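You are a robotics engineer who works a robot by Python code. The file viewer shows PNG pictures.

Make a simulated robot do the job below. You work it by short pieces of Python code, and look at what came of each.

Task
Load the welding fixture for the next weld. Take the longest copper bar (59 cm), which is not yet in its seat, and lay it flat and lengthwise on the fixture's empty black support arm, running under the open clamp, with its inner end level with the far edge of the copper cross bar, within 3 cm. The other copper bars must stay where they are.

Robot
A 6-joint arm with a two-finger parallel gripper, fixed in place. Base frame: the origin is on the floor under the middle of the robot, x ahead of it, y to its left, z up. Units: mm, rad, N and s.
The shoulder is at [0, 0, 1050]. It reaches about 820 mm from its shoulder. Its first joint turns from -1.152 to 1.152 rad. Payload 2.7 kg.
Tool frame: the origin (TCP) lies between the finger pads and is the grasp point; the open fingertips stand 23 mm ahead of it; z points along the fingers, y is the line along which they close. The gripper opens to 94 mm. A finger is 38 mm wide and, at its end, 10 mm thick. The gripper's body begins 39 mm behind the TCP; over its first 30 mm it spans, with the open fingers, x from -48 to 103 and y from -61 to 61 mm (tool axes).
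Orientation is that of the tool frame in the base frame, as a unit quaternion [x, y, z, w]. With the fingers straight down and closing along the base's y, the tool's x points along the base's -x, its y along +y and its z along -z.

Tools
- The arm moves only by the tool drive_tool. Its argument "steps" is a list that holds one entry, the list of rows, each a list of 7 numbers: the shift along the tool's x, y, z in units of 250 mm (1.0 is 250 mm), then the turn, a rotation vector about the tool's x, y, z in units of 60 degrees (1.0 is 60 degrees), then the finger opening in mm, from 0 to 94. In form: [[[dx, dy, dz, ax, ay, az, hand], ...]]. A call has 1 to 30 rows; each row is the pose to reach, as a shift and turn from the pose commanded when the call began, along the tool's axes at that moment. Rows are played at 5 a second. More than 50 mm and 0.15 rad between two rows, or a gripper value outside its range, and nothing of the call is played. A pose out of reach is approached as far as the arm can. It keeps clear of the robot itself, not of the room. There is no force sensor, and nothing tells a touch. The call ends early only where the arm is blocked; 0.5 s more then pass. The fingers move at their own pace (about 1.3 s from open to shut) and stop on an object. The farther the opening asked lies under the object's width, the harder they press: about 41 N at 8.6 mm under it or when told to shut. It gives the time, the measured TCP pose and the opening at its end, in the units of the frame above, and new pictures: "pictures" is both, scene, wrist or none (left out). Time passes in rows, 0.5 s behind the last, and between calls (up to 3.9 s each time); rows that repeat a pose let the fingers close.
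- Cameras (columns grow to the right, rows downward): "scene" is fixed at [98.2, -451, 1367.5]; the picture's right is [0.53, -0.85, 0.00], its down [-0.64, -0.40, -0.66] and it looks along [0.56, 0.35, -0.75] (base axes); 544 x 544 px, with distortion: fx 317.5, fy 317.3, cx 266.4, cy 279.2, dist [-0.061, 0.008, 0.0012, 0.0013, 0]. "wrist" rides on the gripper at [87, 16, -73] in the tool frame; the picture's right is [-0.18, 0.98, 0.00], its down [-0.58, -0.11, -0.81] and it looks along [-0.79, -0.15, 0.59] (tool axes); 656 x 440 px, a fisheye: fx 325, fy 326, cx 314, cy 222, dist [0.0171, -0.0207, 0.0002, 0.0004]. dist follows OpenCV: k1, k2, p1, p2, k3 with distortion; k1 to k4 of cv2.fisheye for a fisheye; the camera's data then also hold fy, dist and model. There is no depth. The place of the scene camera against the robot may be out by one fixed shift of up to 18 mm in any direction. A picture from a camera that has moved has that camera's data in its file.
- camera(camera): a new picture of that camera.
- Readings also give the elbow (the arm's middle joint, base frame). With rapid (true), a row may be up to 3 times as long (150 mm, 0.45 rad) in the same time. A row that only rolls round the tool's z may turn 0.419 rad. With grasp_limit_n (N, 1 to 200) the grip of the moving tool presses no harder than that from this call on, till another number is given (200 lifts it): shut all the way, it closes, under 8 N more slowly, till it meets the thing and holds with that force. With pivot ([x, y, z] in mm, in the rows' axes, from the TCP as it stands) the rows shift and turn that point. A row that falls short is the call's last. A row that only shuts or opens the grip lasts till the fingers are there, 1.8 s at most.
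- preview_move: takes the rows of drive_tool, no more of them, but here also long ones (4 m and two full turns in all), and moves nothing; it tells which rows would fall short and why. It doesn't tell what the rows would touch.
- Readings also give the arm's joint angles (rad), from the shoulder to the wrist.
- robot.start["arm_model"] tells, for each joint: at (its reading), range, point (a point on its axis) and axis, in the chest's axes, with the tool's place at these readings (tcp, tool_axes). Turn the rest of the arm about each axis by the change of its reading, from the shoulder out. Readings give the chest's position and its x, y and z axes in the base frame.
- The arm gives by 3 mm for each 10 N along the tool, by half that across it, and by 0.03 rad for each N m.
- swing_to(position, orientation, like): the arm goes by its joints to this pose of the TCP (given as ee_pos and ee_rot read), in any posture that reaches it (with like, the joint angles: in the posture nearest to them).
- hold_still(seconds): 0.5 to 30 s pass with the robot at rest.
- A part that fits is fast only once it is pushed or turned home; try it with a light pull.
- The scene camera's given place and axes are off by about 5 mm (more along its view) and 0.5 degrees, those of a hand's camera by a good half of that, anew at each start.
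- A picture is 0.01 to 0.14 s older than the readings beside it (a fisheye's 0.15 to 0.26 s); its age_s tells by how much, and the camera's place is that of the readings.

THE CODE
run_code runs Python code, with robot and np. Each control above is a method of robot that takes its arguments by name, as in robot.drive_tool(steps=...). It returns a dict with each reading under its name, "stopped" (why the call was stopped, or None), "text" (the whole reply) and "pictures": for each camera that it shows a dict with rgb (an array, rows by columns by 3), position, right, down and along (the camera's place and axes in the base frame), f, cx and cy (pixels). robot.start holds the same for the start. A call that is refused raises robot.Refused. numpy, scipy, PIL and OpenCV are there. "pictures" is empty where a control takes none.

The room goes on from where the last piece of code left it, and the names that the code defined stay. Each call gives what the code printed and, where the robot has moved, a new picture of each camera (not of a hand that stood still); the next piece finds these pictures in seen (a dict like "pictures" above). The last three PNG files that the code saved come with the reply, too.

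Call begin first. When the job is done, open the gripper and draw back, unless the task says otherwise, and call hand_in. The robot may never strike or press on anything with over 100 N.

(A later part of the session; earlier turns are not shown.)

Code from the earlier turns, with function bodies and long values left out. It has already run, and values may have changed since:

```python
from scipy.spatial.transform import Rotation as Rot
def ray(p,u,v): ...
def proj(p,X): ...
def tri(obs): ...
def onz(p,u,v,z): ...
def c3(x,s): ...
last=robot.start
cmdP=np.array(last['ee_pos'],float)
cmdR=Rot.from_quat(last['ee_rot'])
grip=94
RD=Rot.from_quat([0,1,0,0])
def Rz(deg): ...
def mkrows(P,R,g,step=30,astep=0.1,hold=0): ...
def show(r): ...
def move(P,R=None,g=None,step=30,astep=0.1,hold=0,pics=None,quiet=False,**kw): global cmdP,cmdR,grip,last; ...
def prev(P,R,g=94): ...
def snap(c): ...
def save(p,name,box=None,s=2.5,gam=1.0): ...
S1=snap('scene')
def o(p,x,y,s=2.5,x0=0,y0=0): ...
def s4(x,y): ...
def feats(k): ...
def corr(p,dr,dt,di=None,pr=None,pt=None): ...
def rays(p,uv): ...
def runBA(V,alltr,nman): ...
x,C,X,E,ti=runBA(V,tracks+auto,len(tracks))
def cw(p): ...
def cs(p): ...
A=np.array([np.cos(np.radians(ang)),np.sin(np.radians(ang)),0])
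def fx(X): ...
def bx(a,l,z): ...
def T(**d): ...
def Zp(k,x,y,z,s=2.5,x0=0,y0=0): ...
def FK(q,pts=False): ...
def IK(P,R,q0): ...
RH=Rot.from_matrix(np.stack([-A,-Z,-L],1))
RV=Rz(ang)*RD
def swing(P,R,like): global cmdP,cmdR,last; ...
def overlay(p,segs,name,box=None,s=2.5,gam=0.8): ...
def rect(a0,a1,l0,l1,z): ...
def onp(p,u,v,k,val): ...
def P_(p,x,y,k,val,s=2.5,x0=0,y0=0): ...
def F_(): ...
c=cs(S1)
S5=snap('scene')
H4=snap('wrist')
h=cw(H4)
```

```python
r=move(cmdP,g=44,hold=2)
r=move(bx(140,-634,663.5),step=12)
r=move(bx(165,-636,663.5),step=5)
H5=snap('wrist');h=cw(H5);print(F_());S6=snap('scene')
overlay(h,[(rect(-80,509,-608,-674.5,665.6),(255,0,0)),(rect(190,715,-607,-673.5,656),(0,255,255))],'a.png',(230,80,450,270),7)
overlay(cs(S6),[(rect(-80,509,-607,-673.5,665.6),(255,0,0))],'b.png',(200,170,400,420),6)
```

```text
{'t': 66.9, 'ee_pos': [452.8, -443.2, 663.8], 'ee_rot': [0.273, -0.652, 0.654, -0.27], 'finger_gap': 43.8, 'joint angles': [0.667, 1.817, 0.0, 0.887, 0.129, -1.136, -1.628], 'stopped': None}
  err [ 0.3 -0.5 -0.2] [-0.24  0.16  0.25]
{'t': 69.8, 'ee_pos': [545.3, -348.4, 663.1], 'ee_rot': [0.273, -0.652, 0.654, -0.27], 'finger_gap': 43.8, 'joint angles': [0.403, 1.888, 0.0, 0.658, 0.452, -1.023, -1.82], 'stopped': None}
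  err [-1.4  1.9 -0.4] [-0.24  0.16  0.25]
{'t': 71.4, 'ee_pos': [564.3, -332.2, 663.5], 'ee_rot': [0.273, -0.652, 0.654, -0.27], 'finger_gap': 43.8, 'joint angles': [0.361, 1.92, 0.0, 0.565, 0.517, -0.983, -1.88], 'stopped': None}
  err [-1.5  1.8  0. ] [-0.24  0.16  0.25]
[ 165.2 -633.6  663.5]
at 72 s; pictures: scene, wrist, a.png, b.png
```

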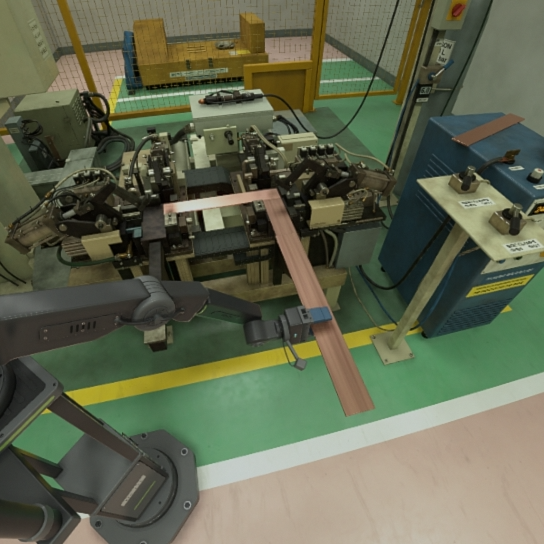

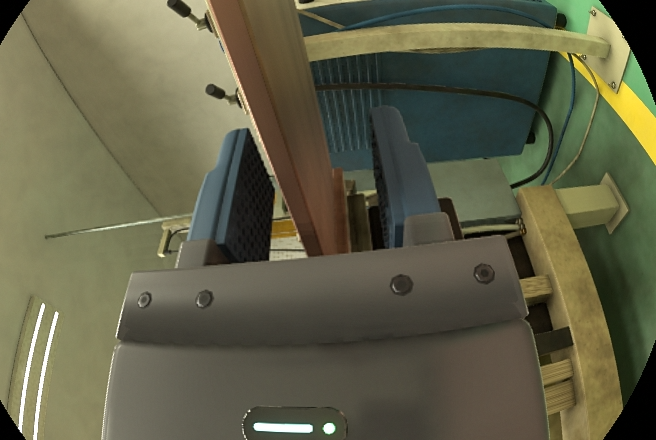

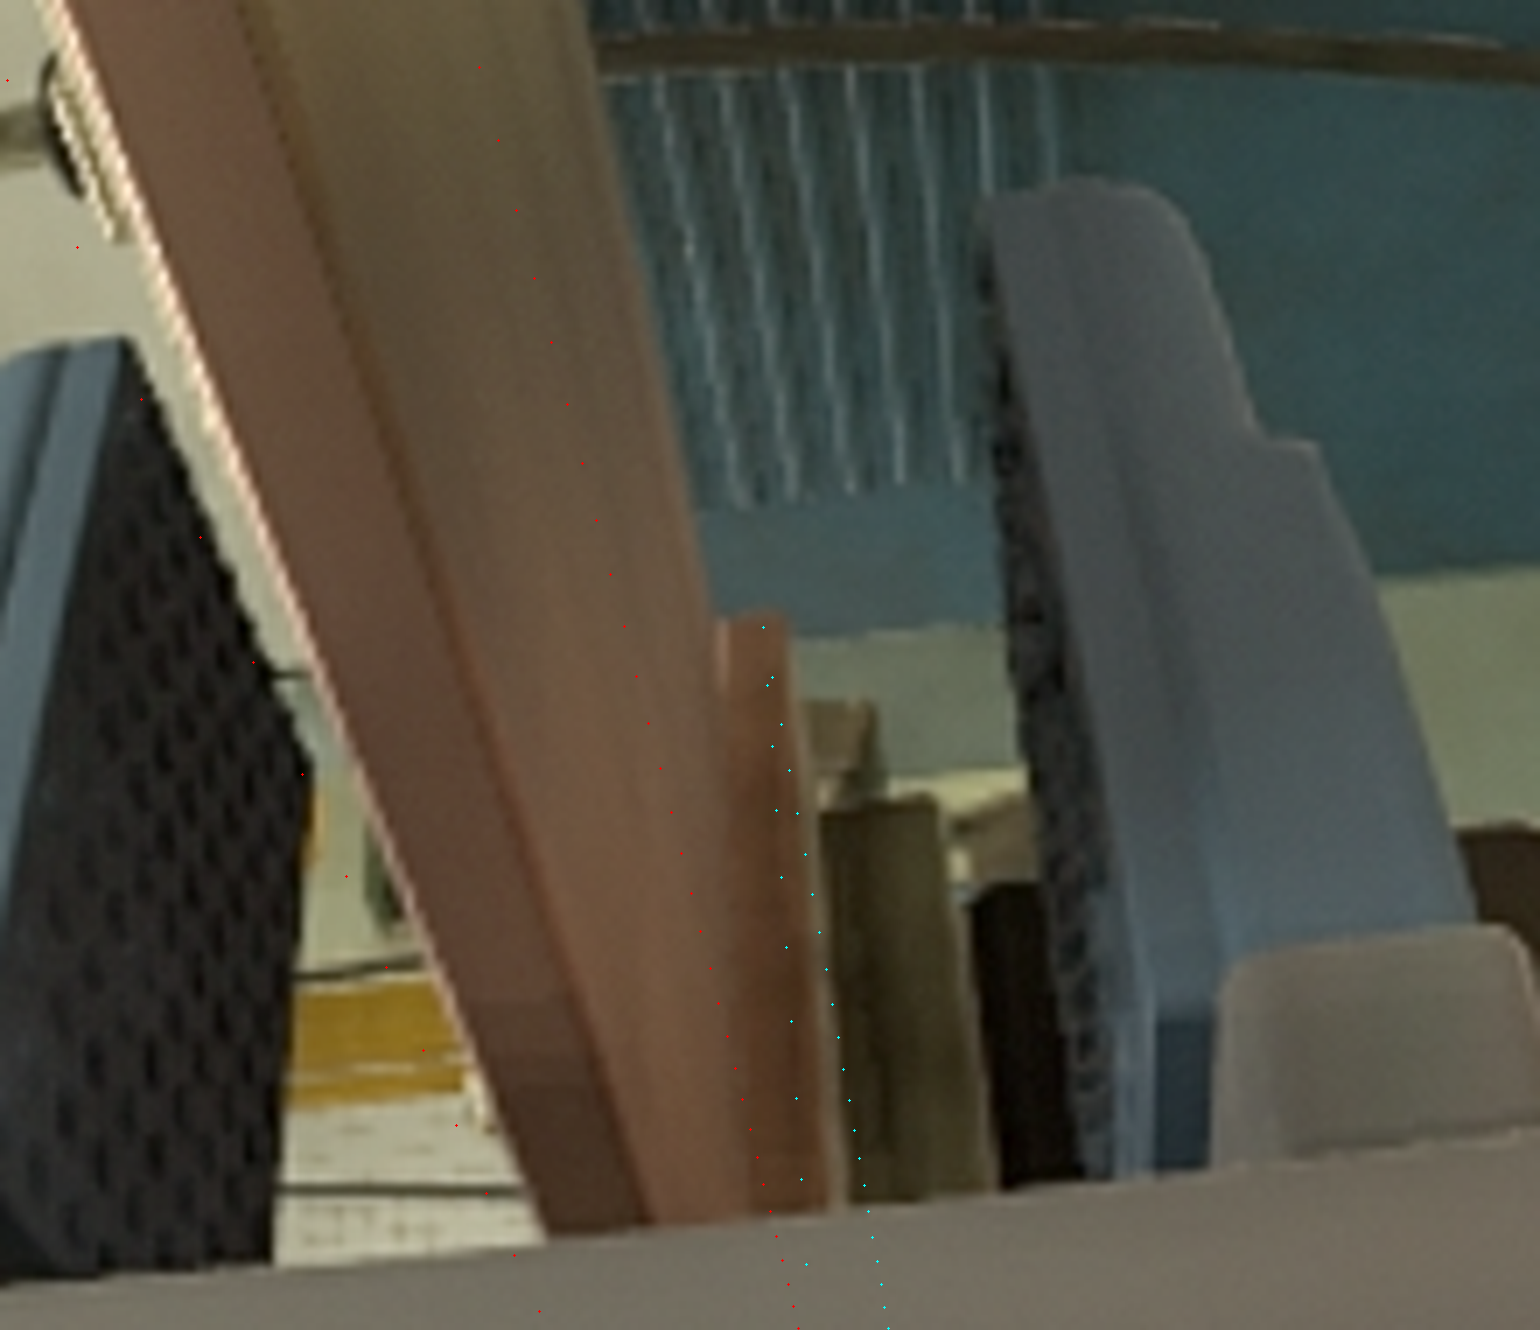

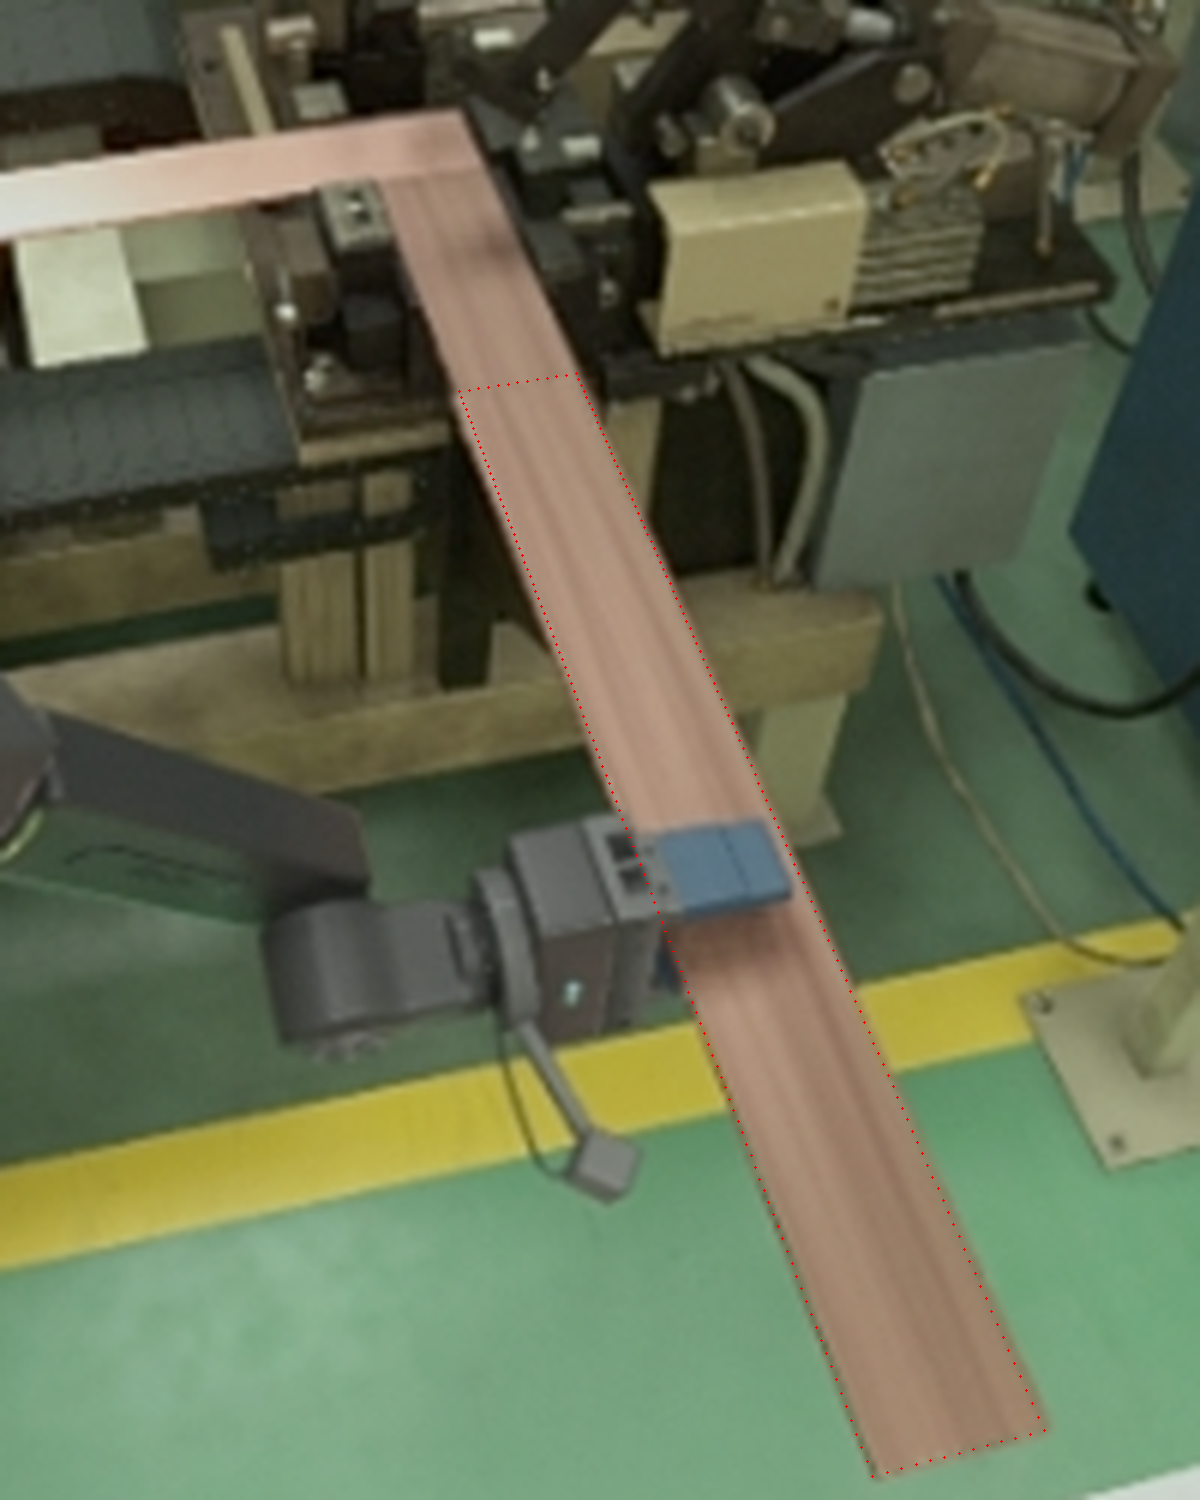

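```python
r=move(bx(165,-639,663.5),step=3)
r=move(cmdP,g=12,hold=3)
r=move(cmdP,g=0,hold=5)
G0=snap('wrist');print(F_())
r=move(bx(165,-639,685),step=3)
G1=snap('wrist');S7=snap('scene');print(F_())
save(G1,'a.png')
overlay(cs(S7),[(rect(-80,509,-607,-673.5,686),(255,0,0))],'b.png',(200,170,400,420),6)
```

```text
{'t': 73.2, 'ee_pos': [567.1, -336.0, 663.3], 'ee_rot': [0.273, -0.652, 0.654, -0.27], 'finger_gap': 43.8, 'joint angles': [0.363, 1.934, 0.0, 0.531, 0.52, -0.962, -1.892], 'stopped': None}
  err [-0.8  0.2 -0.2] [-0.24  0.16  0.25]
{'t': 74.7, 'ee_pos': [567.1, -336.1, 663.3], 'ee_rot': [0.273, -0.652, 0.654, -0.27], 'finger_gap': 11.8, 'joint angles': [0.363, 1.934, 0.0, 0.531, 0.52, -0.962, -1.892], 'stopped': None}
  err [-0.8  0.1 -0.2] [-0.24  0.16  0.25]
{'t': 76.9, 'ee_pos': [567.5, -336.5, 661.8], 'ee_rot': [0.271, -0.653, 0.653, -0.272], 'finger_gap': 5.0, 'joint angles': [0.363, 1.937, 0.0, 0.527, 0.522, -0.962, -1.888], 'stopped': None}
  err [-0.4 -0.3 -1.7] [ 0.03 -0.07  0.25]
[ 164.5 -638.9  661.8]
{'t': 79.9, 'ee_pos': [567.4, -336.0, 685.0], 'ee_rot': [-0.272, 0.654, -0.652, 0.269], 'finger_gap': 5.0, 'joint angles': [0.361, 1.82, 0.0, 0.703, 0.506, -1.011, -1.859], 'stopped': None}
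  err [-0.5  0.2  0. ] [0.06 0.29 0.1 ]
[ 164.7 -638.5  685. ]
at 81 s; pictures: scene, wrist, a.png, b.png
```

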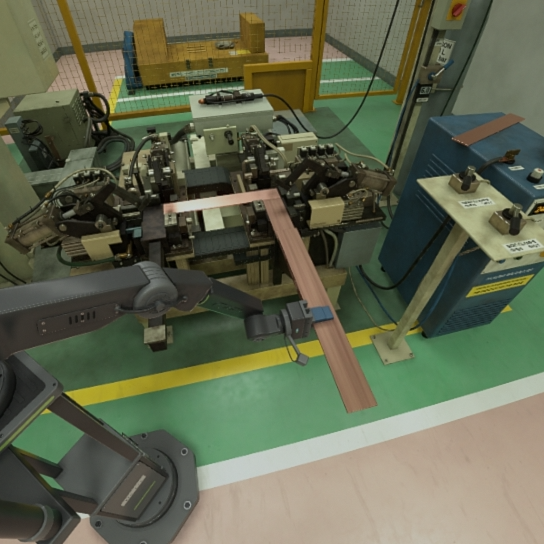

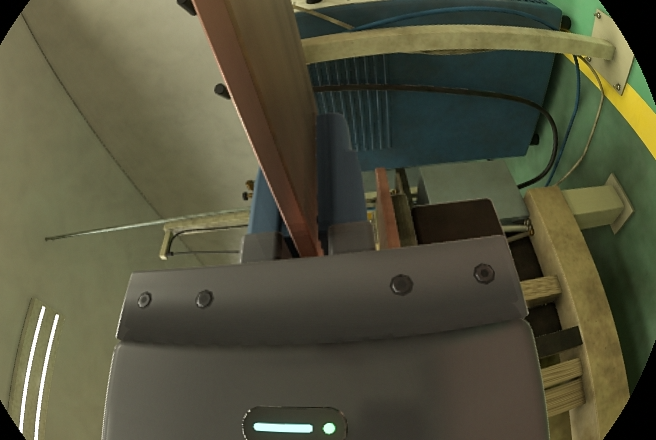

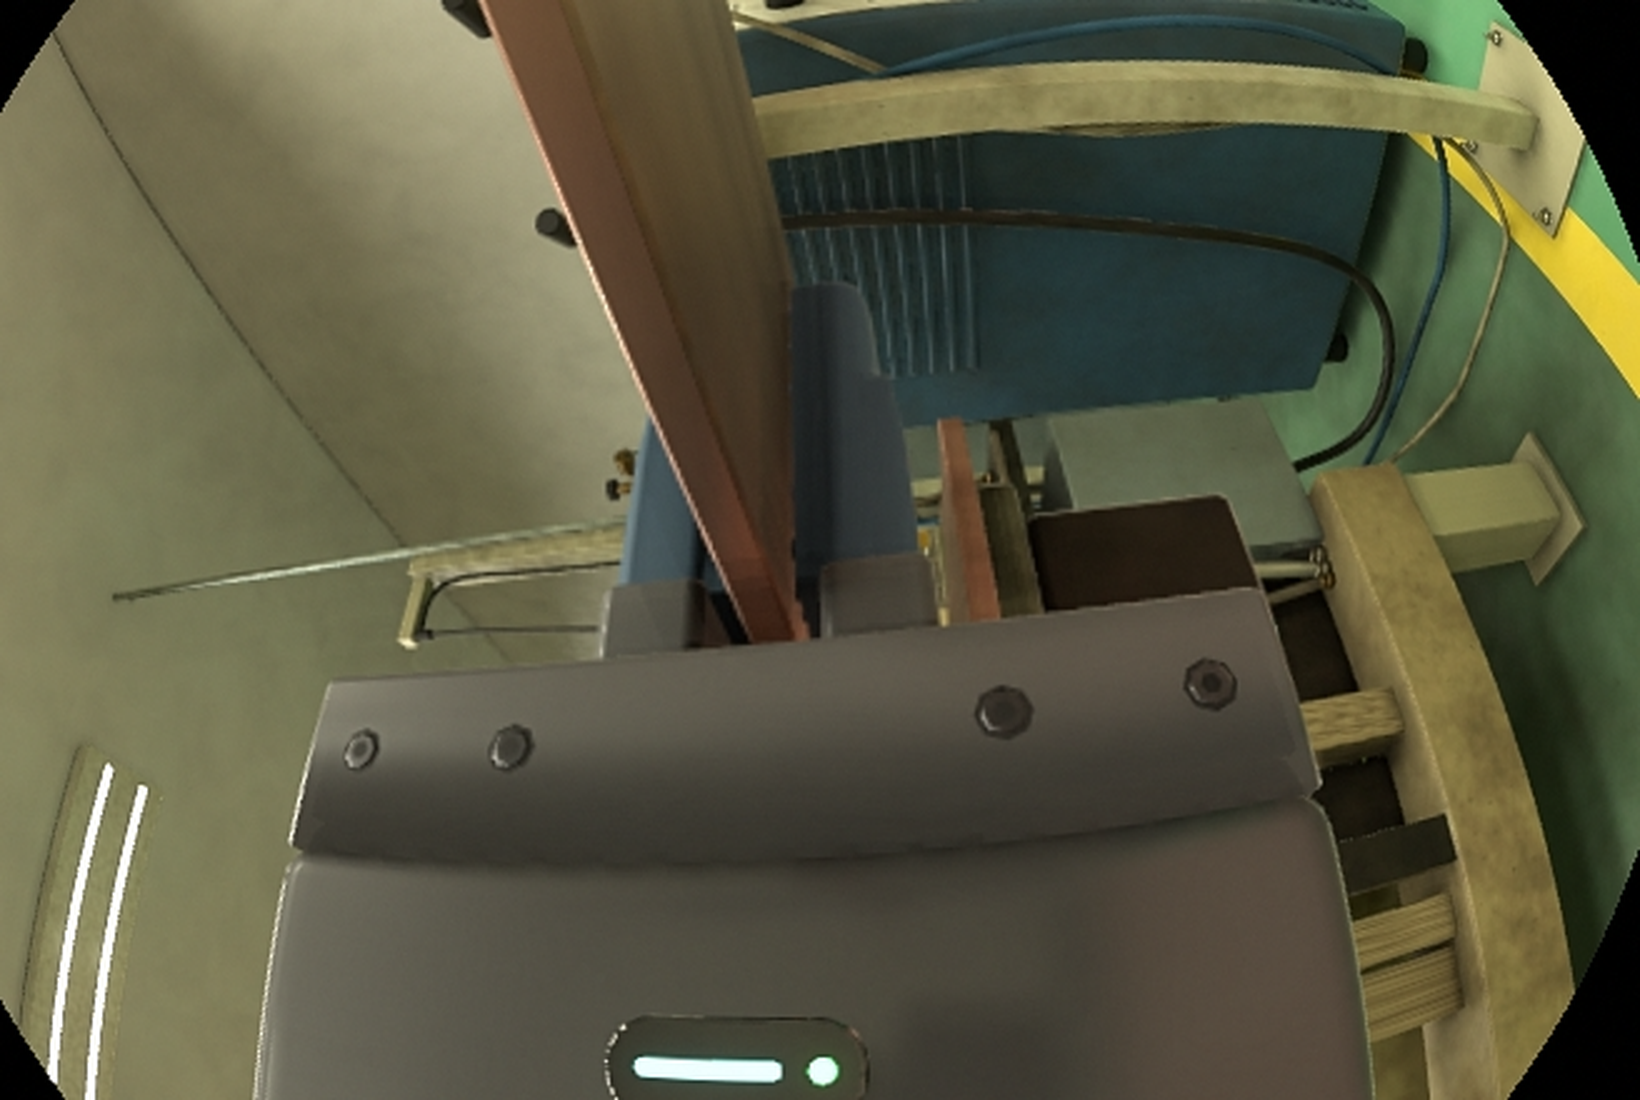

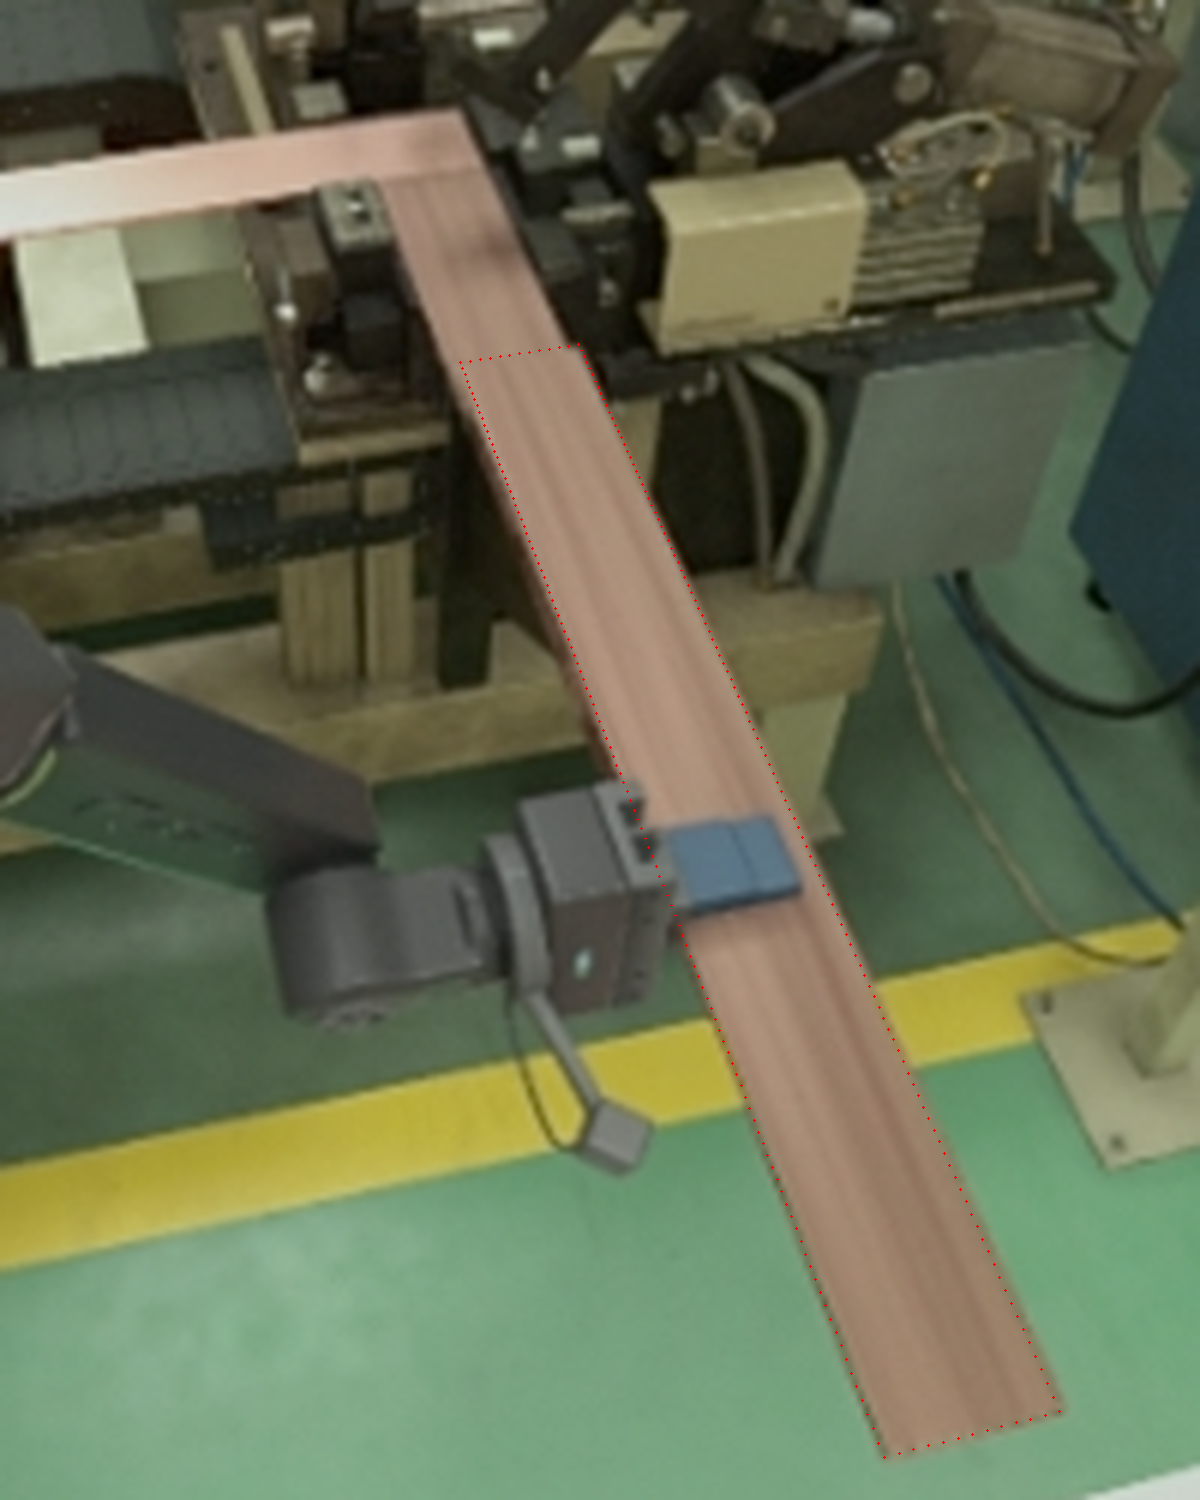

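```python
def smooth(P,R=None,n=20,g=None,hold=0):
    global cmdP,cmdR,grip,last
    if R is None:R=cmdR
    if g is None:g=grip
    P=np.array(P,float)
    dp=cmdR.inv().apply(P-cmdP); dr=(cmdR.inv()*R).as_rotvec()
    ss=[0.5-0.5*np.cos(np.pi*i/n) for i in range(1,n+1)]+[1]*hold
    rows=[[float(a) for a in list(dp*s/250)+list(dr*s/(np.pi/3))+[g]] for s in ss]
    pv=robot.preview_move(steps=[rows])['text']
    if 'every row is in reach' not in pv: print(pv);raise RuntimeError('preview')
    r=robot.drive_tool(steps=[rows]);last=r;grip=g;cmdP=P;cmdR=R
    e=np.array(r['ee_pos'])-cmdP
    print(r['t'],fx(r['ee_pos']),'gap',r['finger_gap'],r['joint angles'],'err',fx(e),fx(np.degrees((Rot.from_quat(r['ee_rot'])*cmdR.inv()).as_rotvec())),r['stopped'])
    if r['stopped'] or np.linalg.norm(e)>12: print(r['text']);raise RuntimeError('stopped')
    return r
print('stand plate corner',tri([(C['S'],c3(190,3),c3(1165,3)),o(C['W3'],1388,250)]), 'base centre',onz(C['S'],135,492,20))
smooth(bx(165,-630,740),n=10)
smooth(bx(195,-550,740),Rz(45)*RH,n=26)
S8=snap('scene');save(S8,'s.png',(100,150,420,420),4)
```

```text
stand plate corner (array([ 65.3,  52.8, 804.6]), [68.0, 68.0]) base centre [-30.4  17.   20. ]
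84.0 [ 164.7 -630.5  739.4] gap 5.0 [0.353, 1.593, 0.0, 1.021, 0.494, -1.093, -1.815] err [-0.3 -0.5 -0.6] [0.3 0.1 0.1] None
90.2 [ 195.7 -549.8  739.9] gap 5.0 [0.52, 1.496, 0.0, 1.459, -0.52, -1.405, -1.478] err [ 0.7  0.2 -0.1] [ 0.1  0.2 -0.2] None
at 91 s; pictures: scene, wrist, s.png
```

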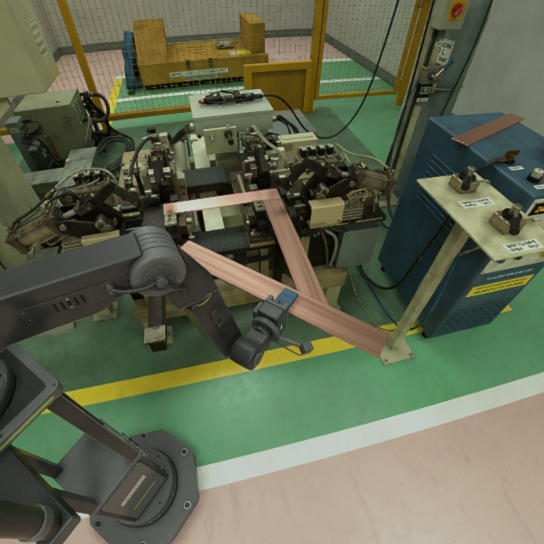

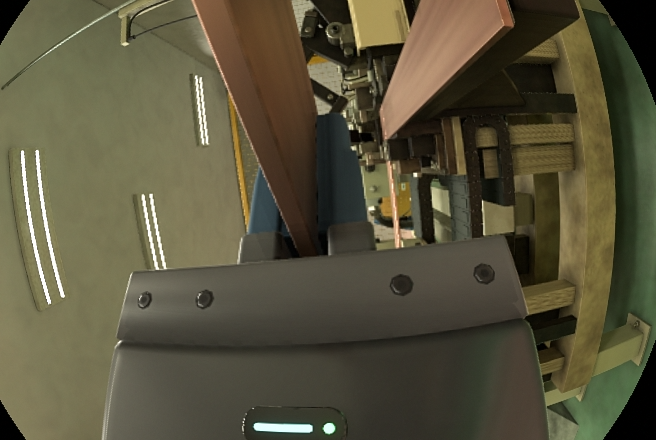

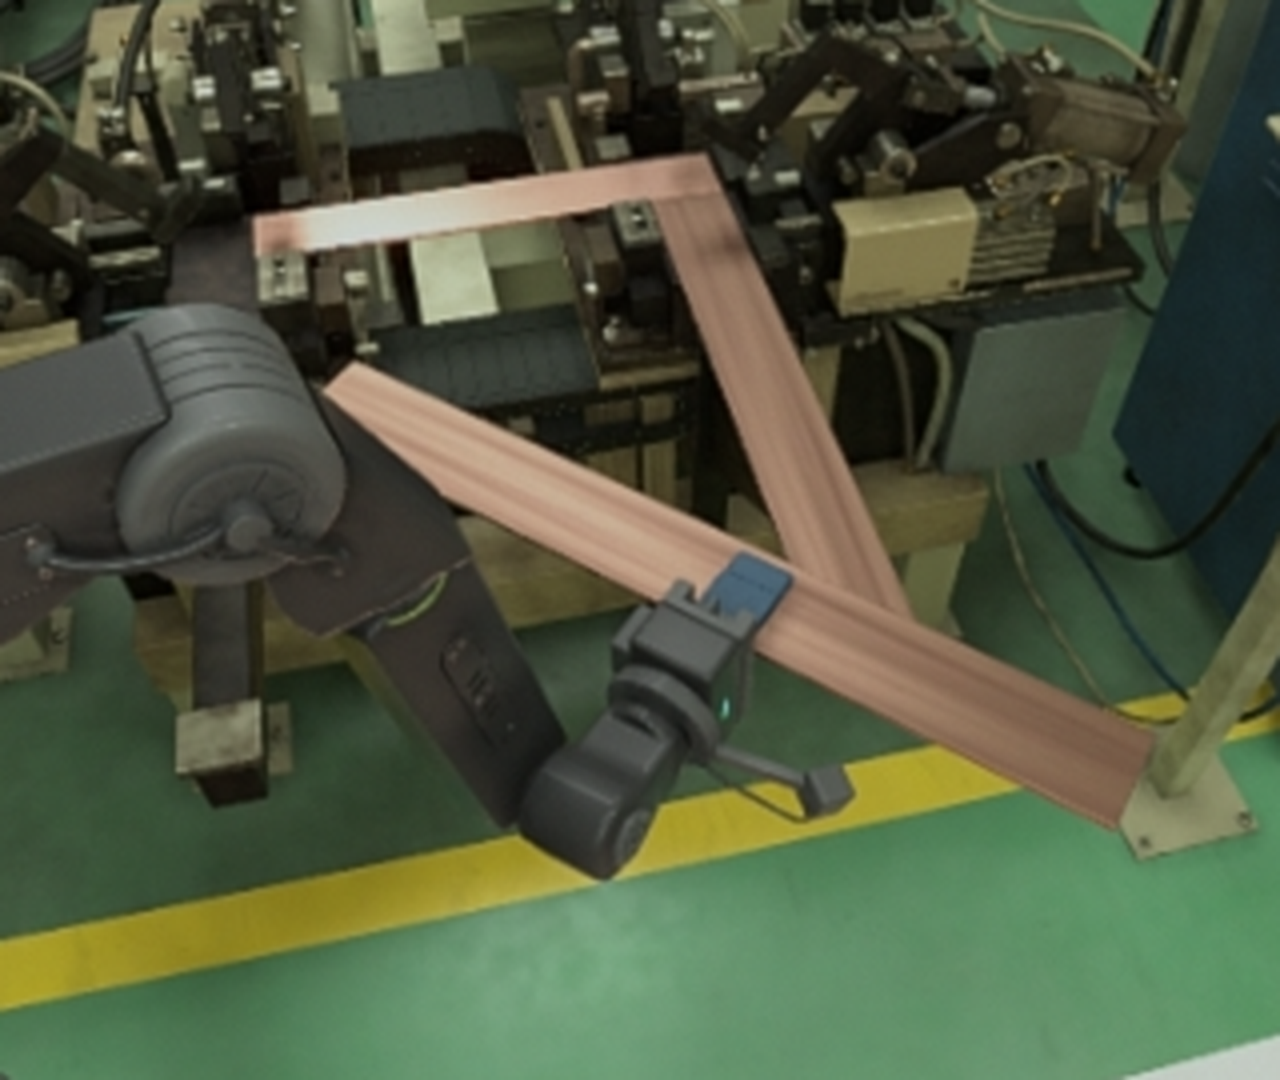

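```python
smooth(bx(225,-475,740),Rz(90)*RH,n=26)
RC=Rot.from_rotvec(A*np.radians(-0.68))*Rz(90)*RH
smooth(bx(225,-475,676),RC,n=12)
S9=snap('scene');G2=snap('wrist')
overlay(cs(S9),[(rect(194,260,-130,-720,678.5),(255,0,0))],'s.png',(100,150,420,420),5)
save(G2,'a.png')
```

```text
96.2 [ 225.4 -475.3  740.3] gap 5.0 [0.661, 1.55, 0.0, 1.326, -1.449, -1.538, -1.309] err [ 0.4 -0.3  0.3] [-0.1 -0.   0.1] None
98.9 [ 224.7 -474.9  676.8] gap 5.0 [0.665, 1.768, 0.0, 1.066, -1.454, -1.531, -1.278] err [-0.3  0.1  0.8] [ 0.2  0.1 -0.1] None
at 100 s; pictures: scene, wrist, s.png, a.png
```

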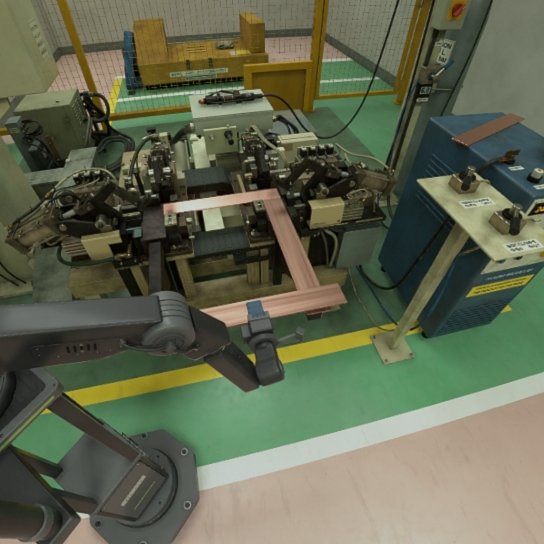

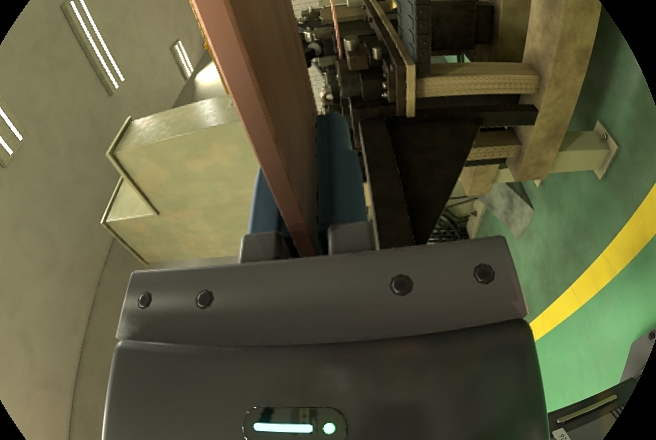

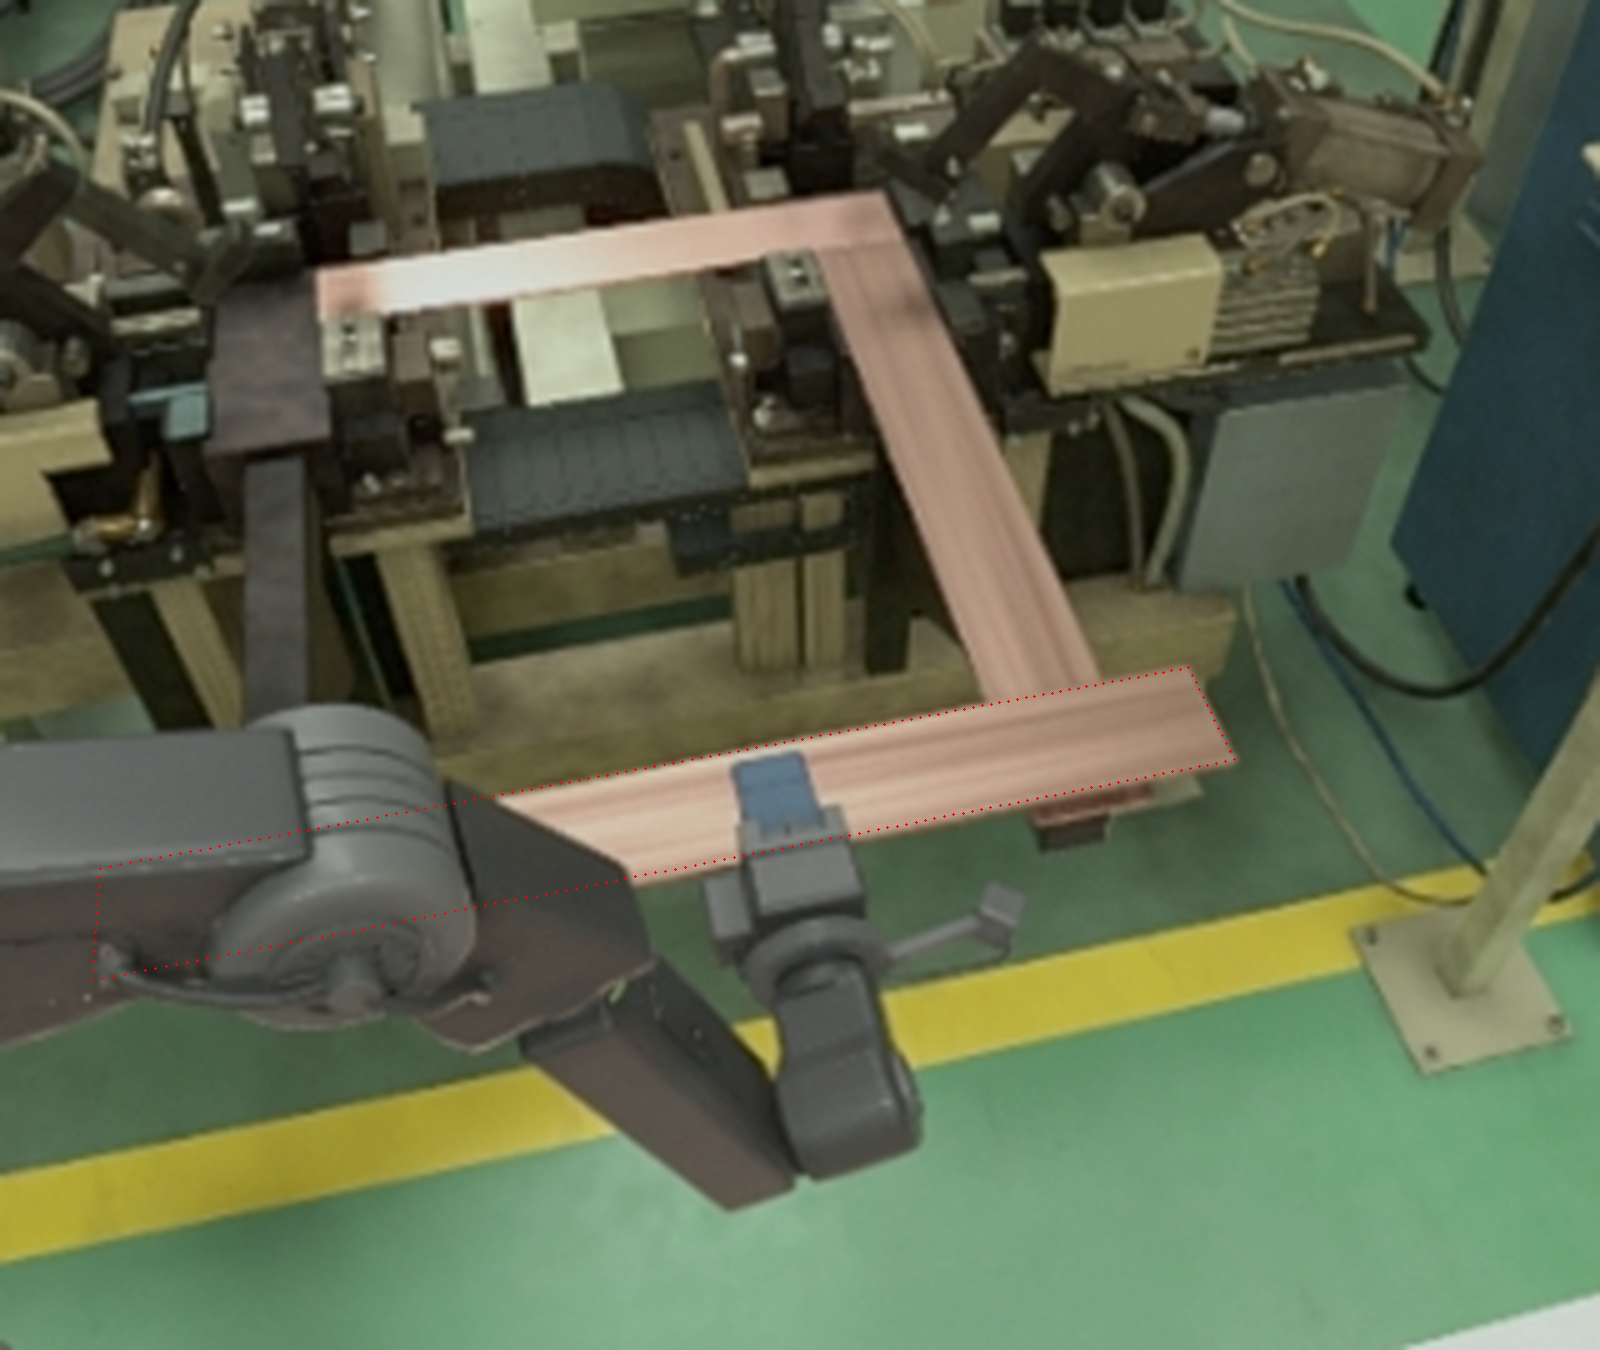

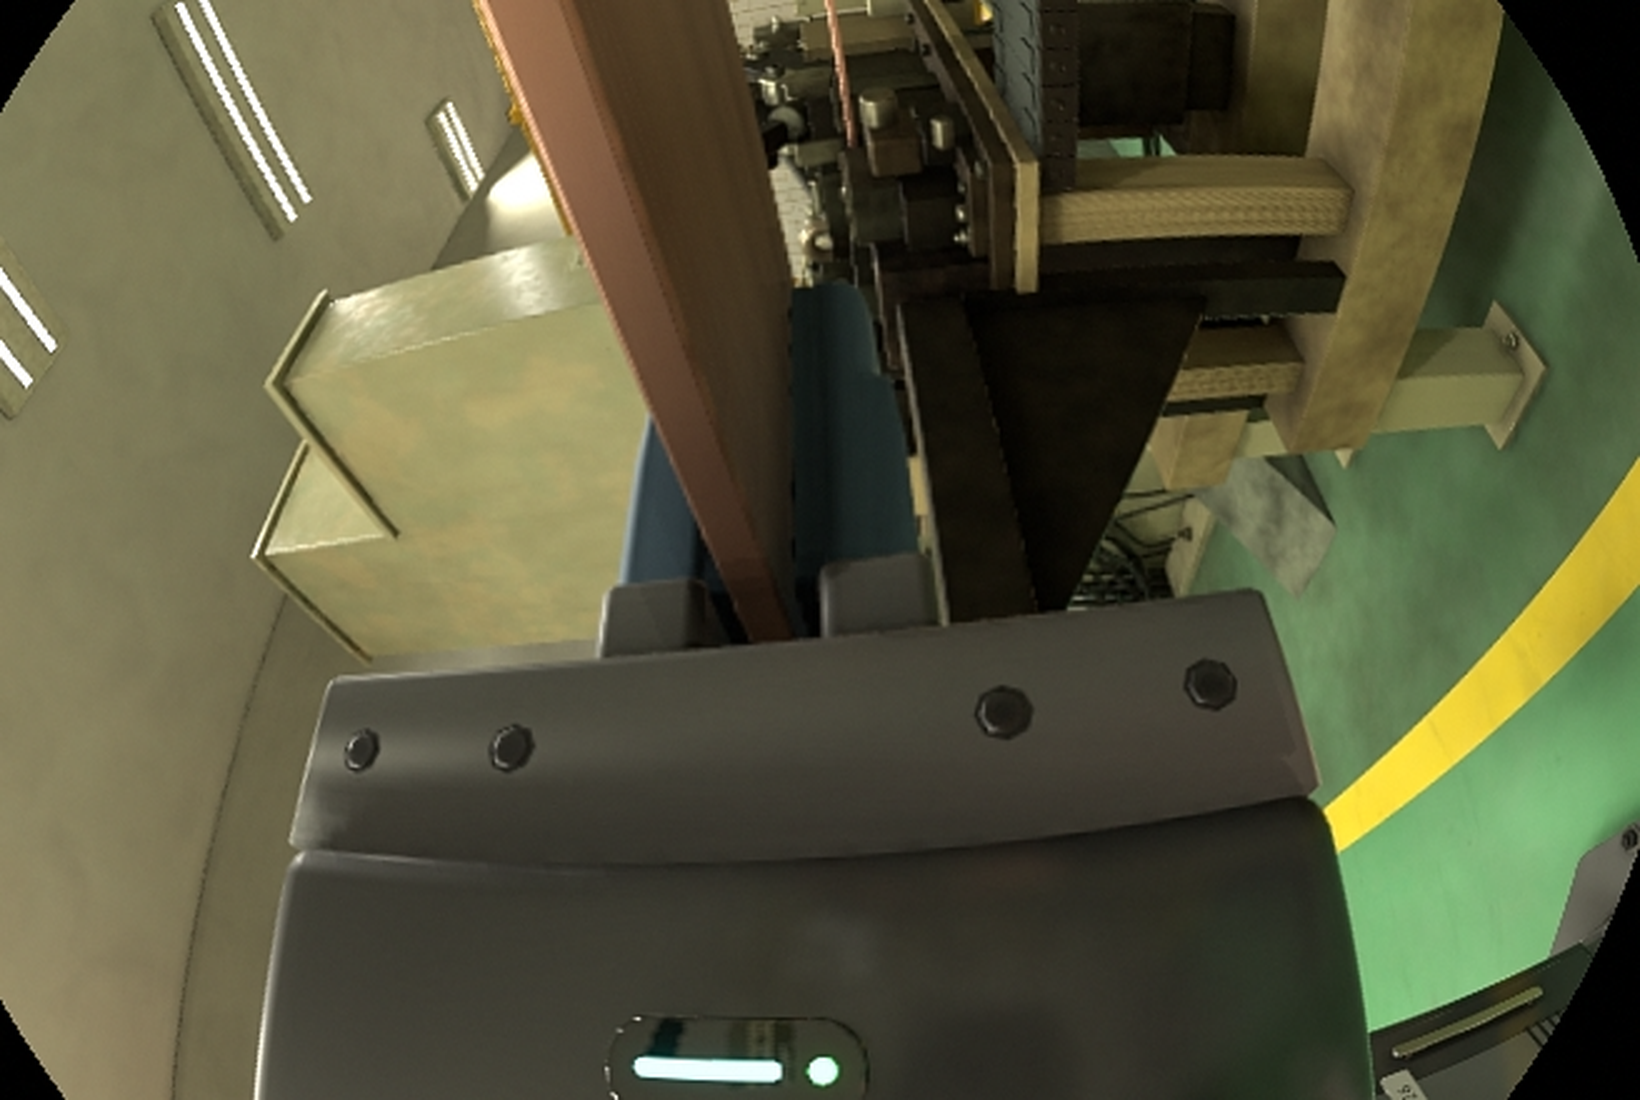

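```python
smooth(bx(225,-475,660.5),RC,n=10)
r=move(cmdP,g=12,hold=4)
r=move(cmdP,g=44,hold=4)
G3=snap('wrist');save(G3,'a.png')
```

```text
101.9 [ 226.  -475.8  661.2] gap 5.0 [0.665, 1.831, 0.0, 0.983, -1.454, -1.527, -1.255] err [ 1.  -0.8  0.7] [ 0.2  0.1 -0.1] None
{'t': 103.7, 'ee_pos': [494.2, -176.4, 661.1], 'ee_rot': [0.654, -0.269, 0.275, -0.651], 'finger_gap': 11.9, 'joint angles': [0.663, 1.833, 0.0, 0.981, -1.452, -1.529, -1.257], 'stopped': None}
  err [-0.5  1.2  0.6] [ 0.07  0.12 -0.16]
{'t': 106.1, 'ee_pos': [495.0, -176.9, 660.6], 'ee_rot': [0.654, -0.269, 0.275, -0.651], 'finger_gap': 43.8, 'joint angles': [0.663, 1.836, 0.0, 0.976, -1.452, -1.529, -1.255], 'stopped': None}
  err [0.3 0.7 0.1] [ 0.07  0.12 -0.16]
at 107 s; pictures: scene, wrist, a.png
```

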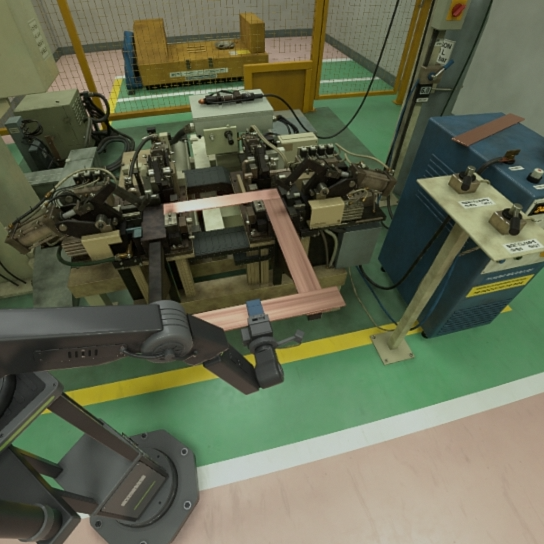

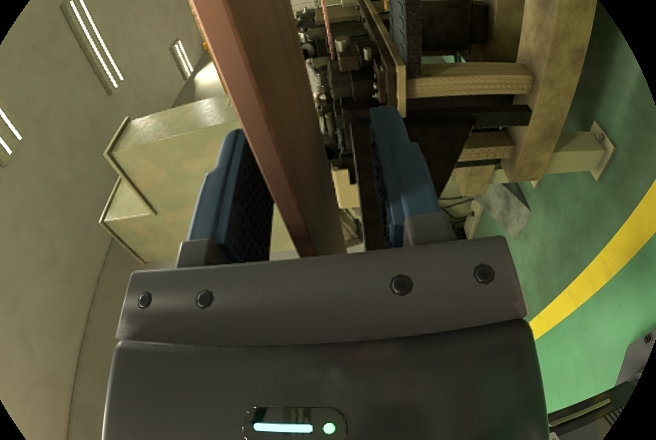

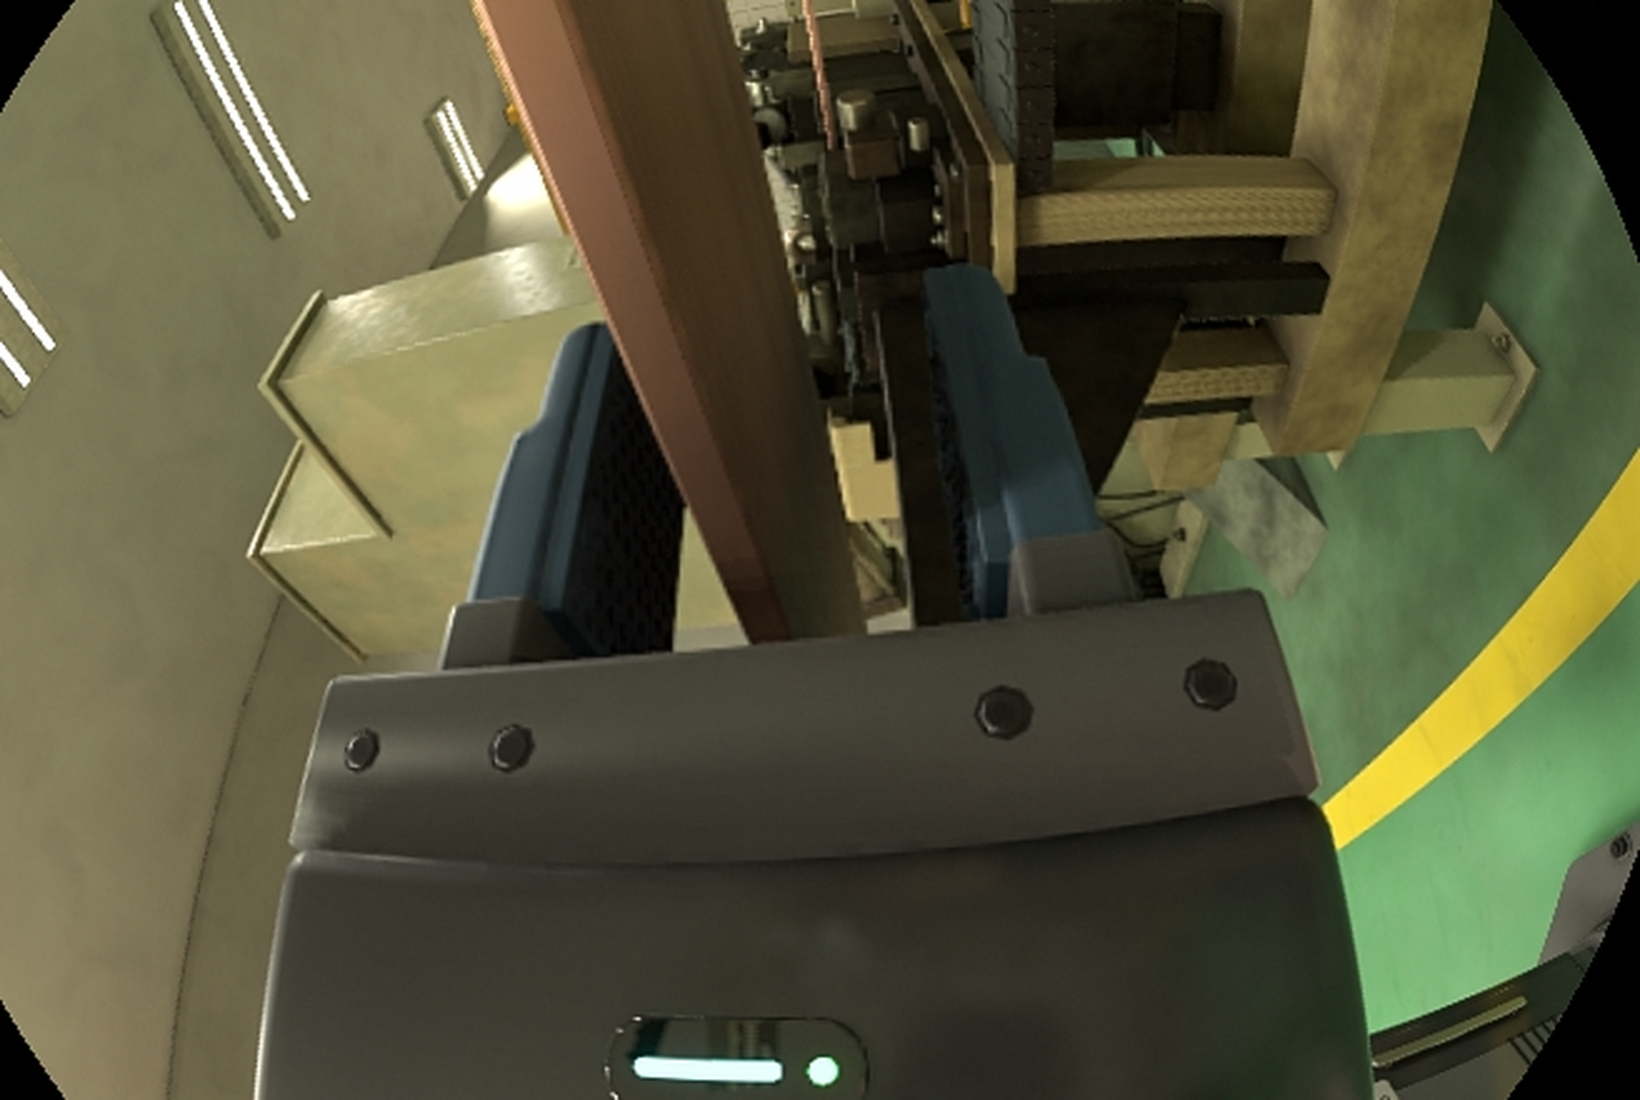

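```python
smooth(bx(148,-475,660.5),RC,n=12)
smooth(bx(148,-475,860),Rz(90)*RH,n=12)
smooth(bx(140,-500,880),RH,n=20)
q0=[0.3,0.7,0,1.7,0,0.8,-2.7]
for a,l,z,yaw in [(227,-425,850,134.9),(227,-425,665,134.9),(227,-425,740,134.9),(300,-330,740,90),(340,-210,700,44.9),(485,-210,690,44.9),(485,-210,660,44.9)]:
    q,e=IK(bx(a,l,z),Rz(yaw)*RD,q0);print(a,l,z,yaw,q,e);q0=q
q,e=IK(bx(170,-440,900),RV,[0.32,0.64,0,1.68,0,0.83,-1.1]);print(q,e)
r=swing(bx(170,-440,900),RV,q)
```

```text
109.3 [ 148.8 -475.3  660.7] gap 43.8 [0.845, 1.831, 0.0, 0.988, -1.623, -1.587, -1.26] err [ 0.8 -0.3  0.2] [ 0.1  0.1 -0.1] None
112.1 [ 148.1 -475.4  859.3] gap 43.8 [0.843, 1.187, 0.0, 1.656, -1.621, -1.585, -1.276] err [ 0.1 -0.4 -0.7] [-0.1  0.  -0.2] None
116.5 [ 140.5 -499.8  880.6] gap 43.8 [0.267, 1.023, 0.0, 1.92, 0.527, -1.401, -1.67] err [0.5 0.2 0.6] [-0.1  0.   0.1] None
227 -425 850 134.9 [ 0.197  0.816  0.     1.63  -0.     0.697 -2.551] 0.0
227 -425 665 134.9 [ 0.197  1.287  0.     1.406 -0.     0.448 -2.551] 0.0
227 -425 740 134.9 [ 0.197  1.083  0.     1.539 -0.     0.52  -2.551] 0.0
300 -330 740 90 [-0.059  1.023  0.     1.702 -0.     0.417 -1.512] 0.0
340 -210 700 44.9 [-0.351  1.078  0.     1.831  0.     0.232 -0.433] 0.0
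485 -210 690 44.9 [-0.466  1.311  0.     1.209 -0.     0.622 -0.317] 0.0
485 -210 660 44.9 [-0.466  1.395  0.     1.139 -0.     0.608 -0.317] 0.0
[ 0.317  0.686  0.     1.678 -0.     0.778 -1.1  ] 0.0
{'t': 120.0, 'ee_pos': [431.1, -192.6, 899.1], 'ee_rot': [-0.38, 0.925, 0.0, -0.001], 'finger_gap': 43.8, 'joint angles': [0.316, 0.686, 0.0, 1.676, -0.003, 0.78, -1.093], 'stopped': None}
  err [ 0.1 -0.9 -0.9] [-0.04  0.11 -0.23]
at 120 s; pictures: scene, wrist
```

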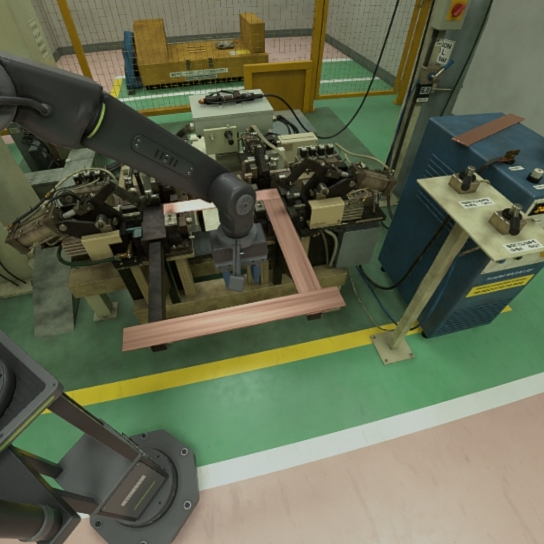

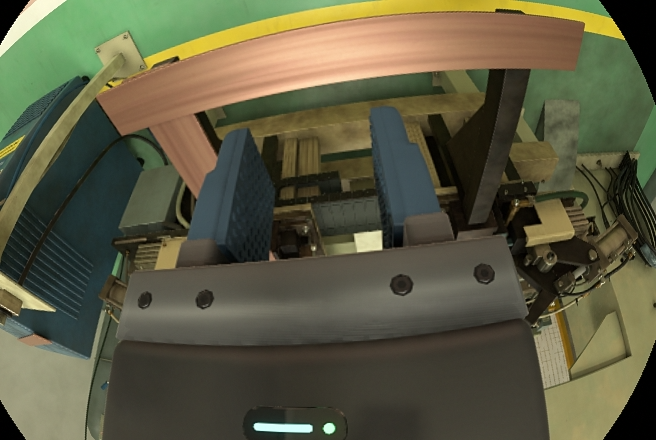

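```python
K0=snap('wrist');S10=snap('scene')
save(K0,'a.png',(70,60,200,160),10);save(K0,'b.png',(480,0,610,100),10)
overlay(cs(S10),[(rect(194,260,-130,-720,662),(255,0,0))],'s.png',(100,250,370,380),6)
```

```text
at 121 s; pictures: scene, wrist, a.png, b.png, s.png
```

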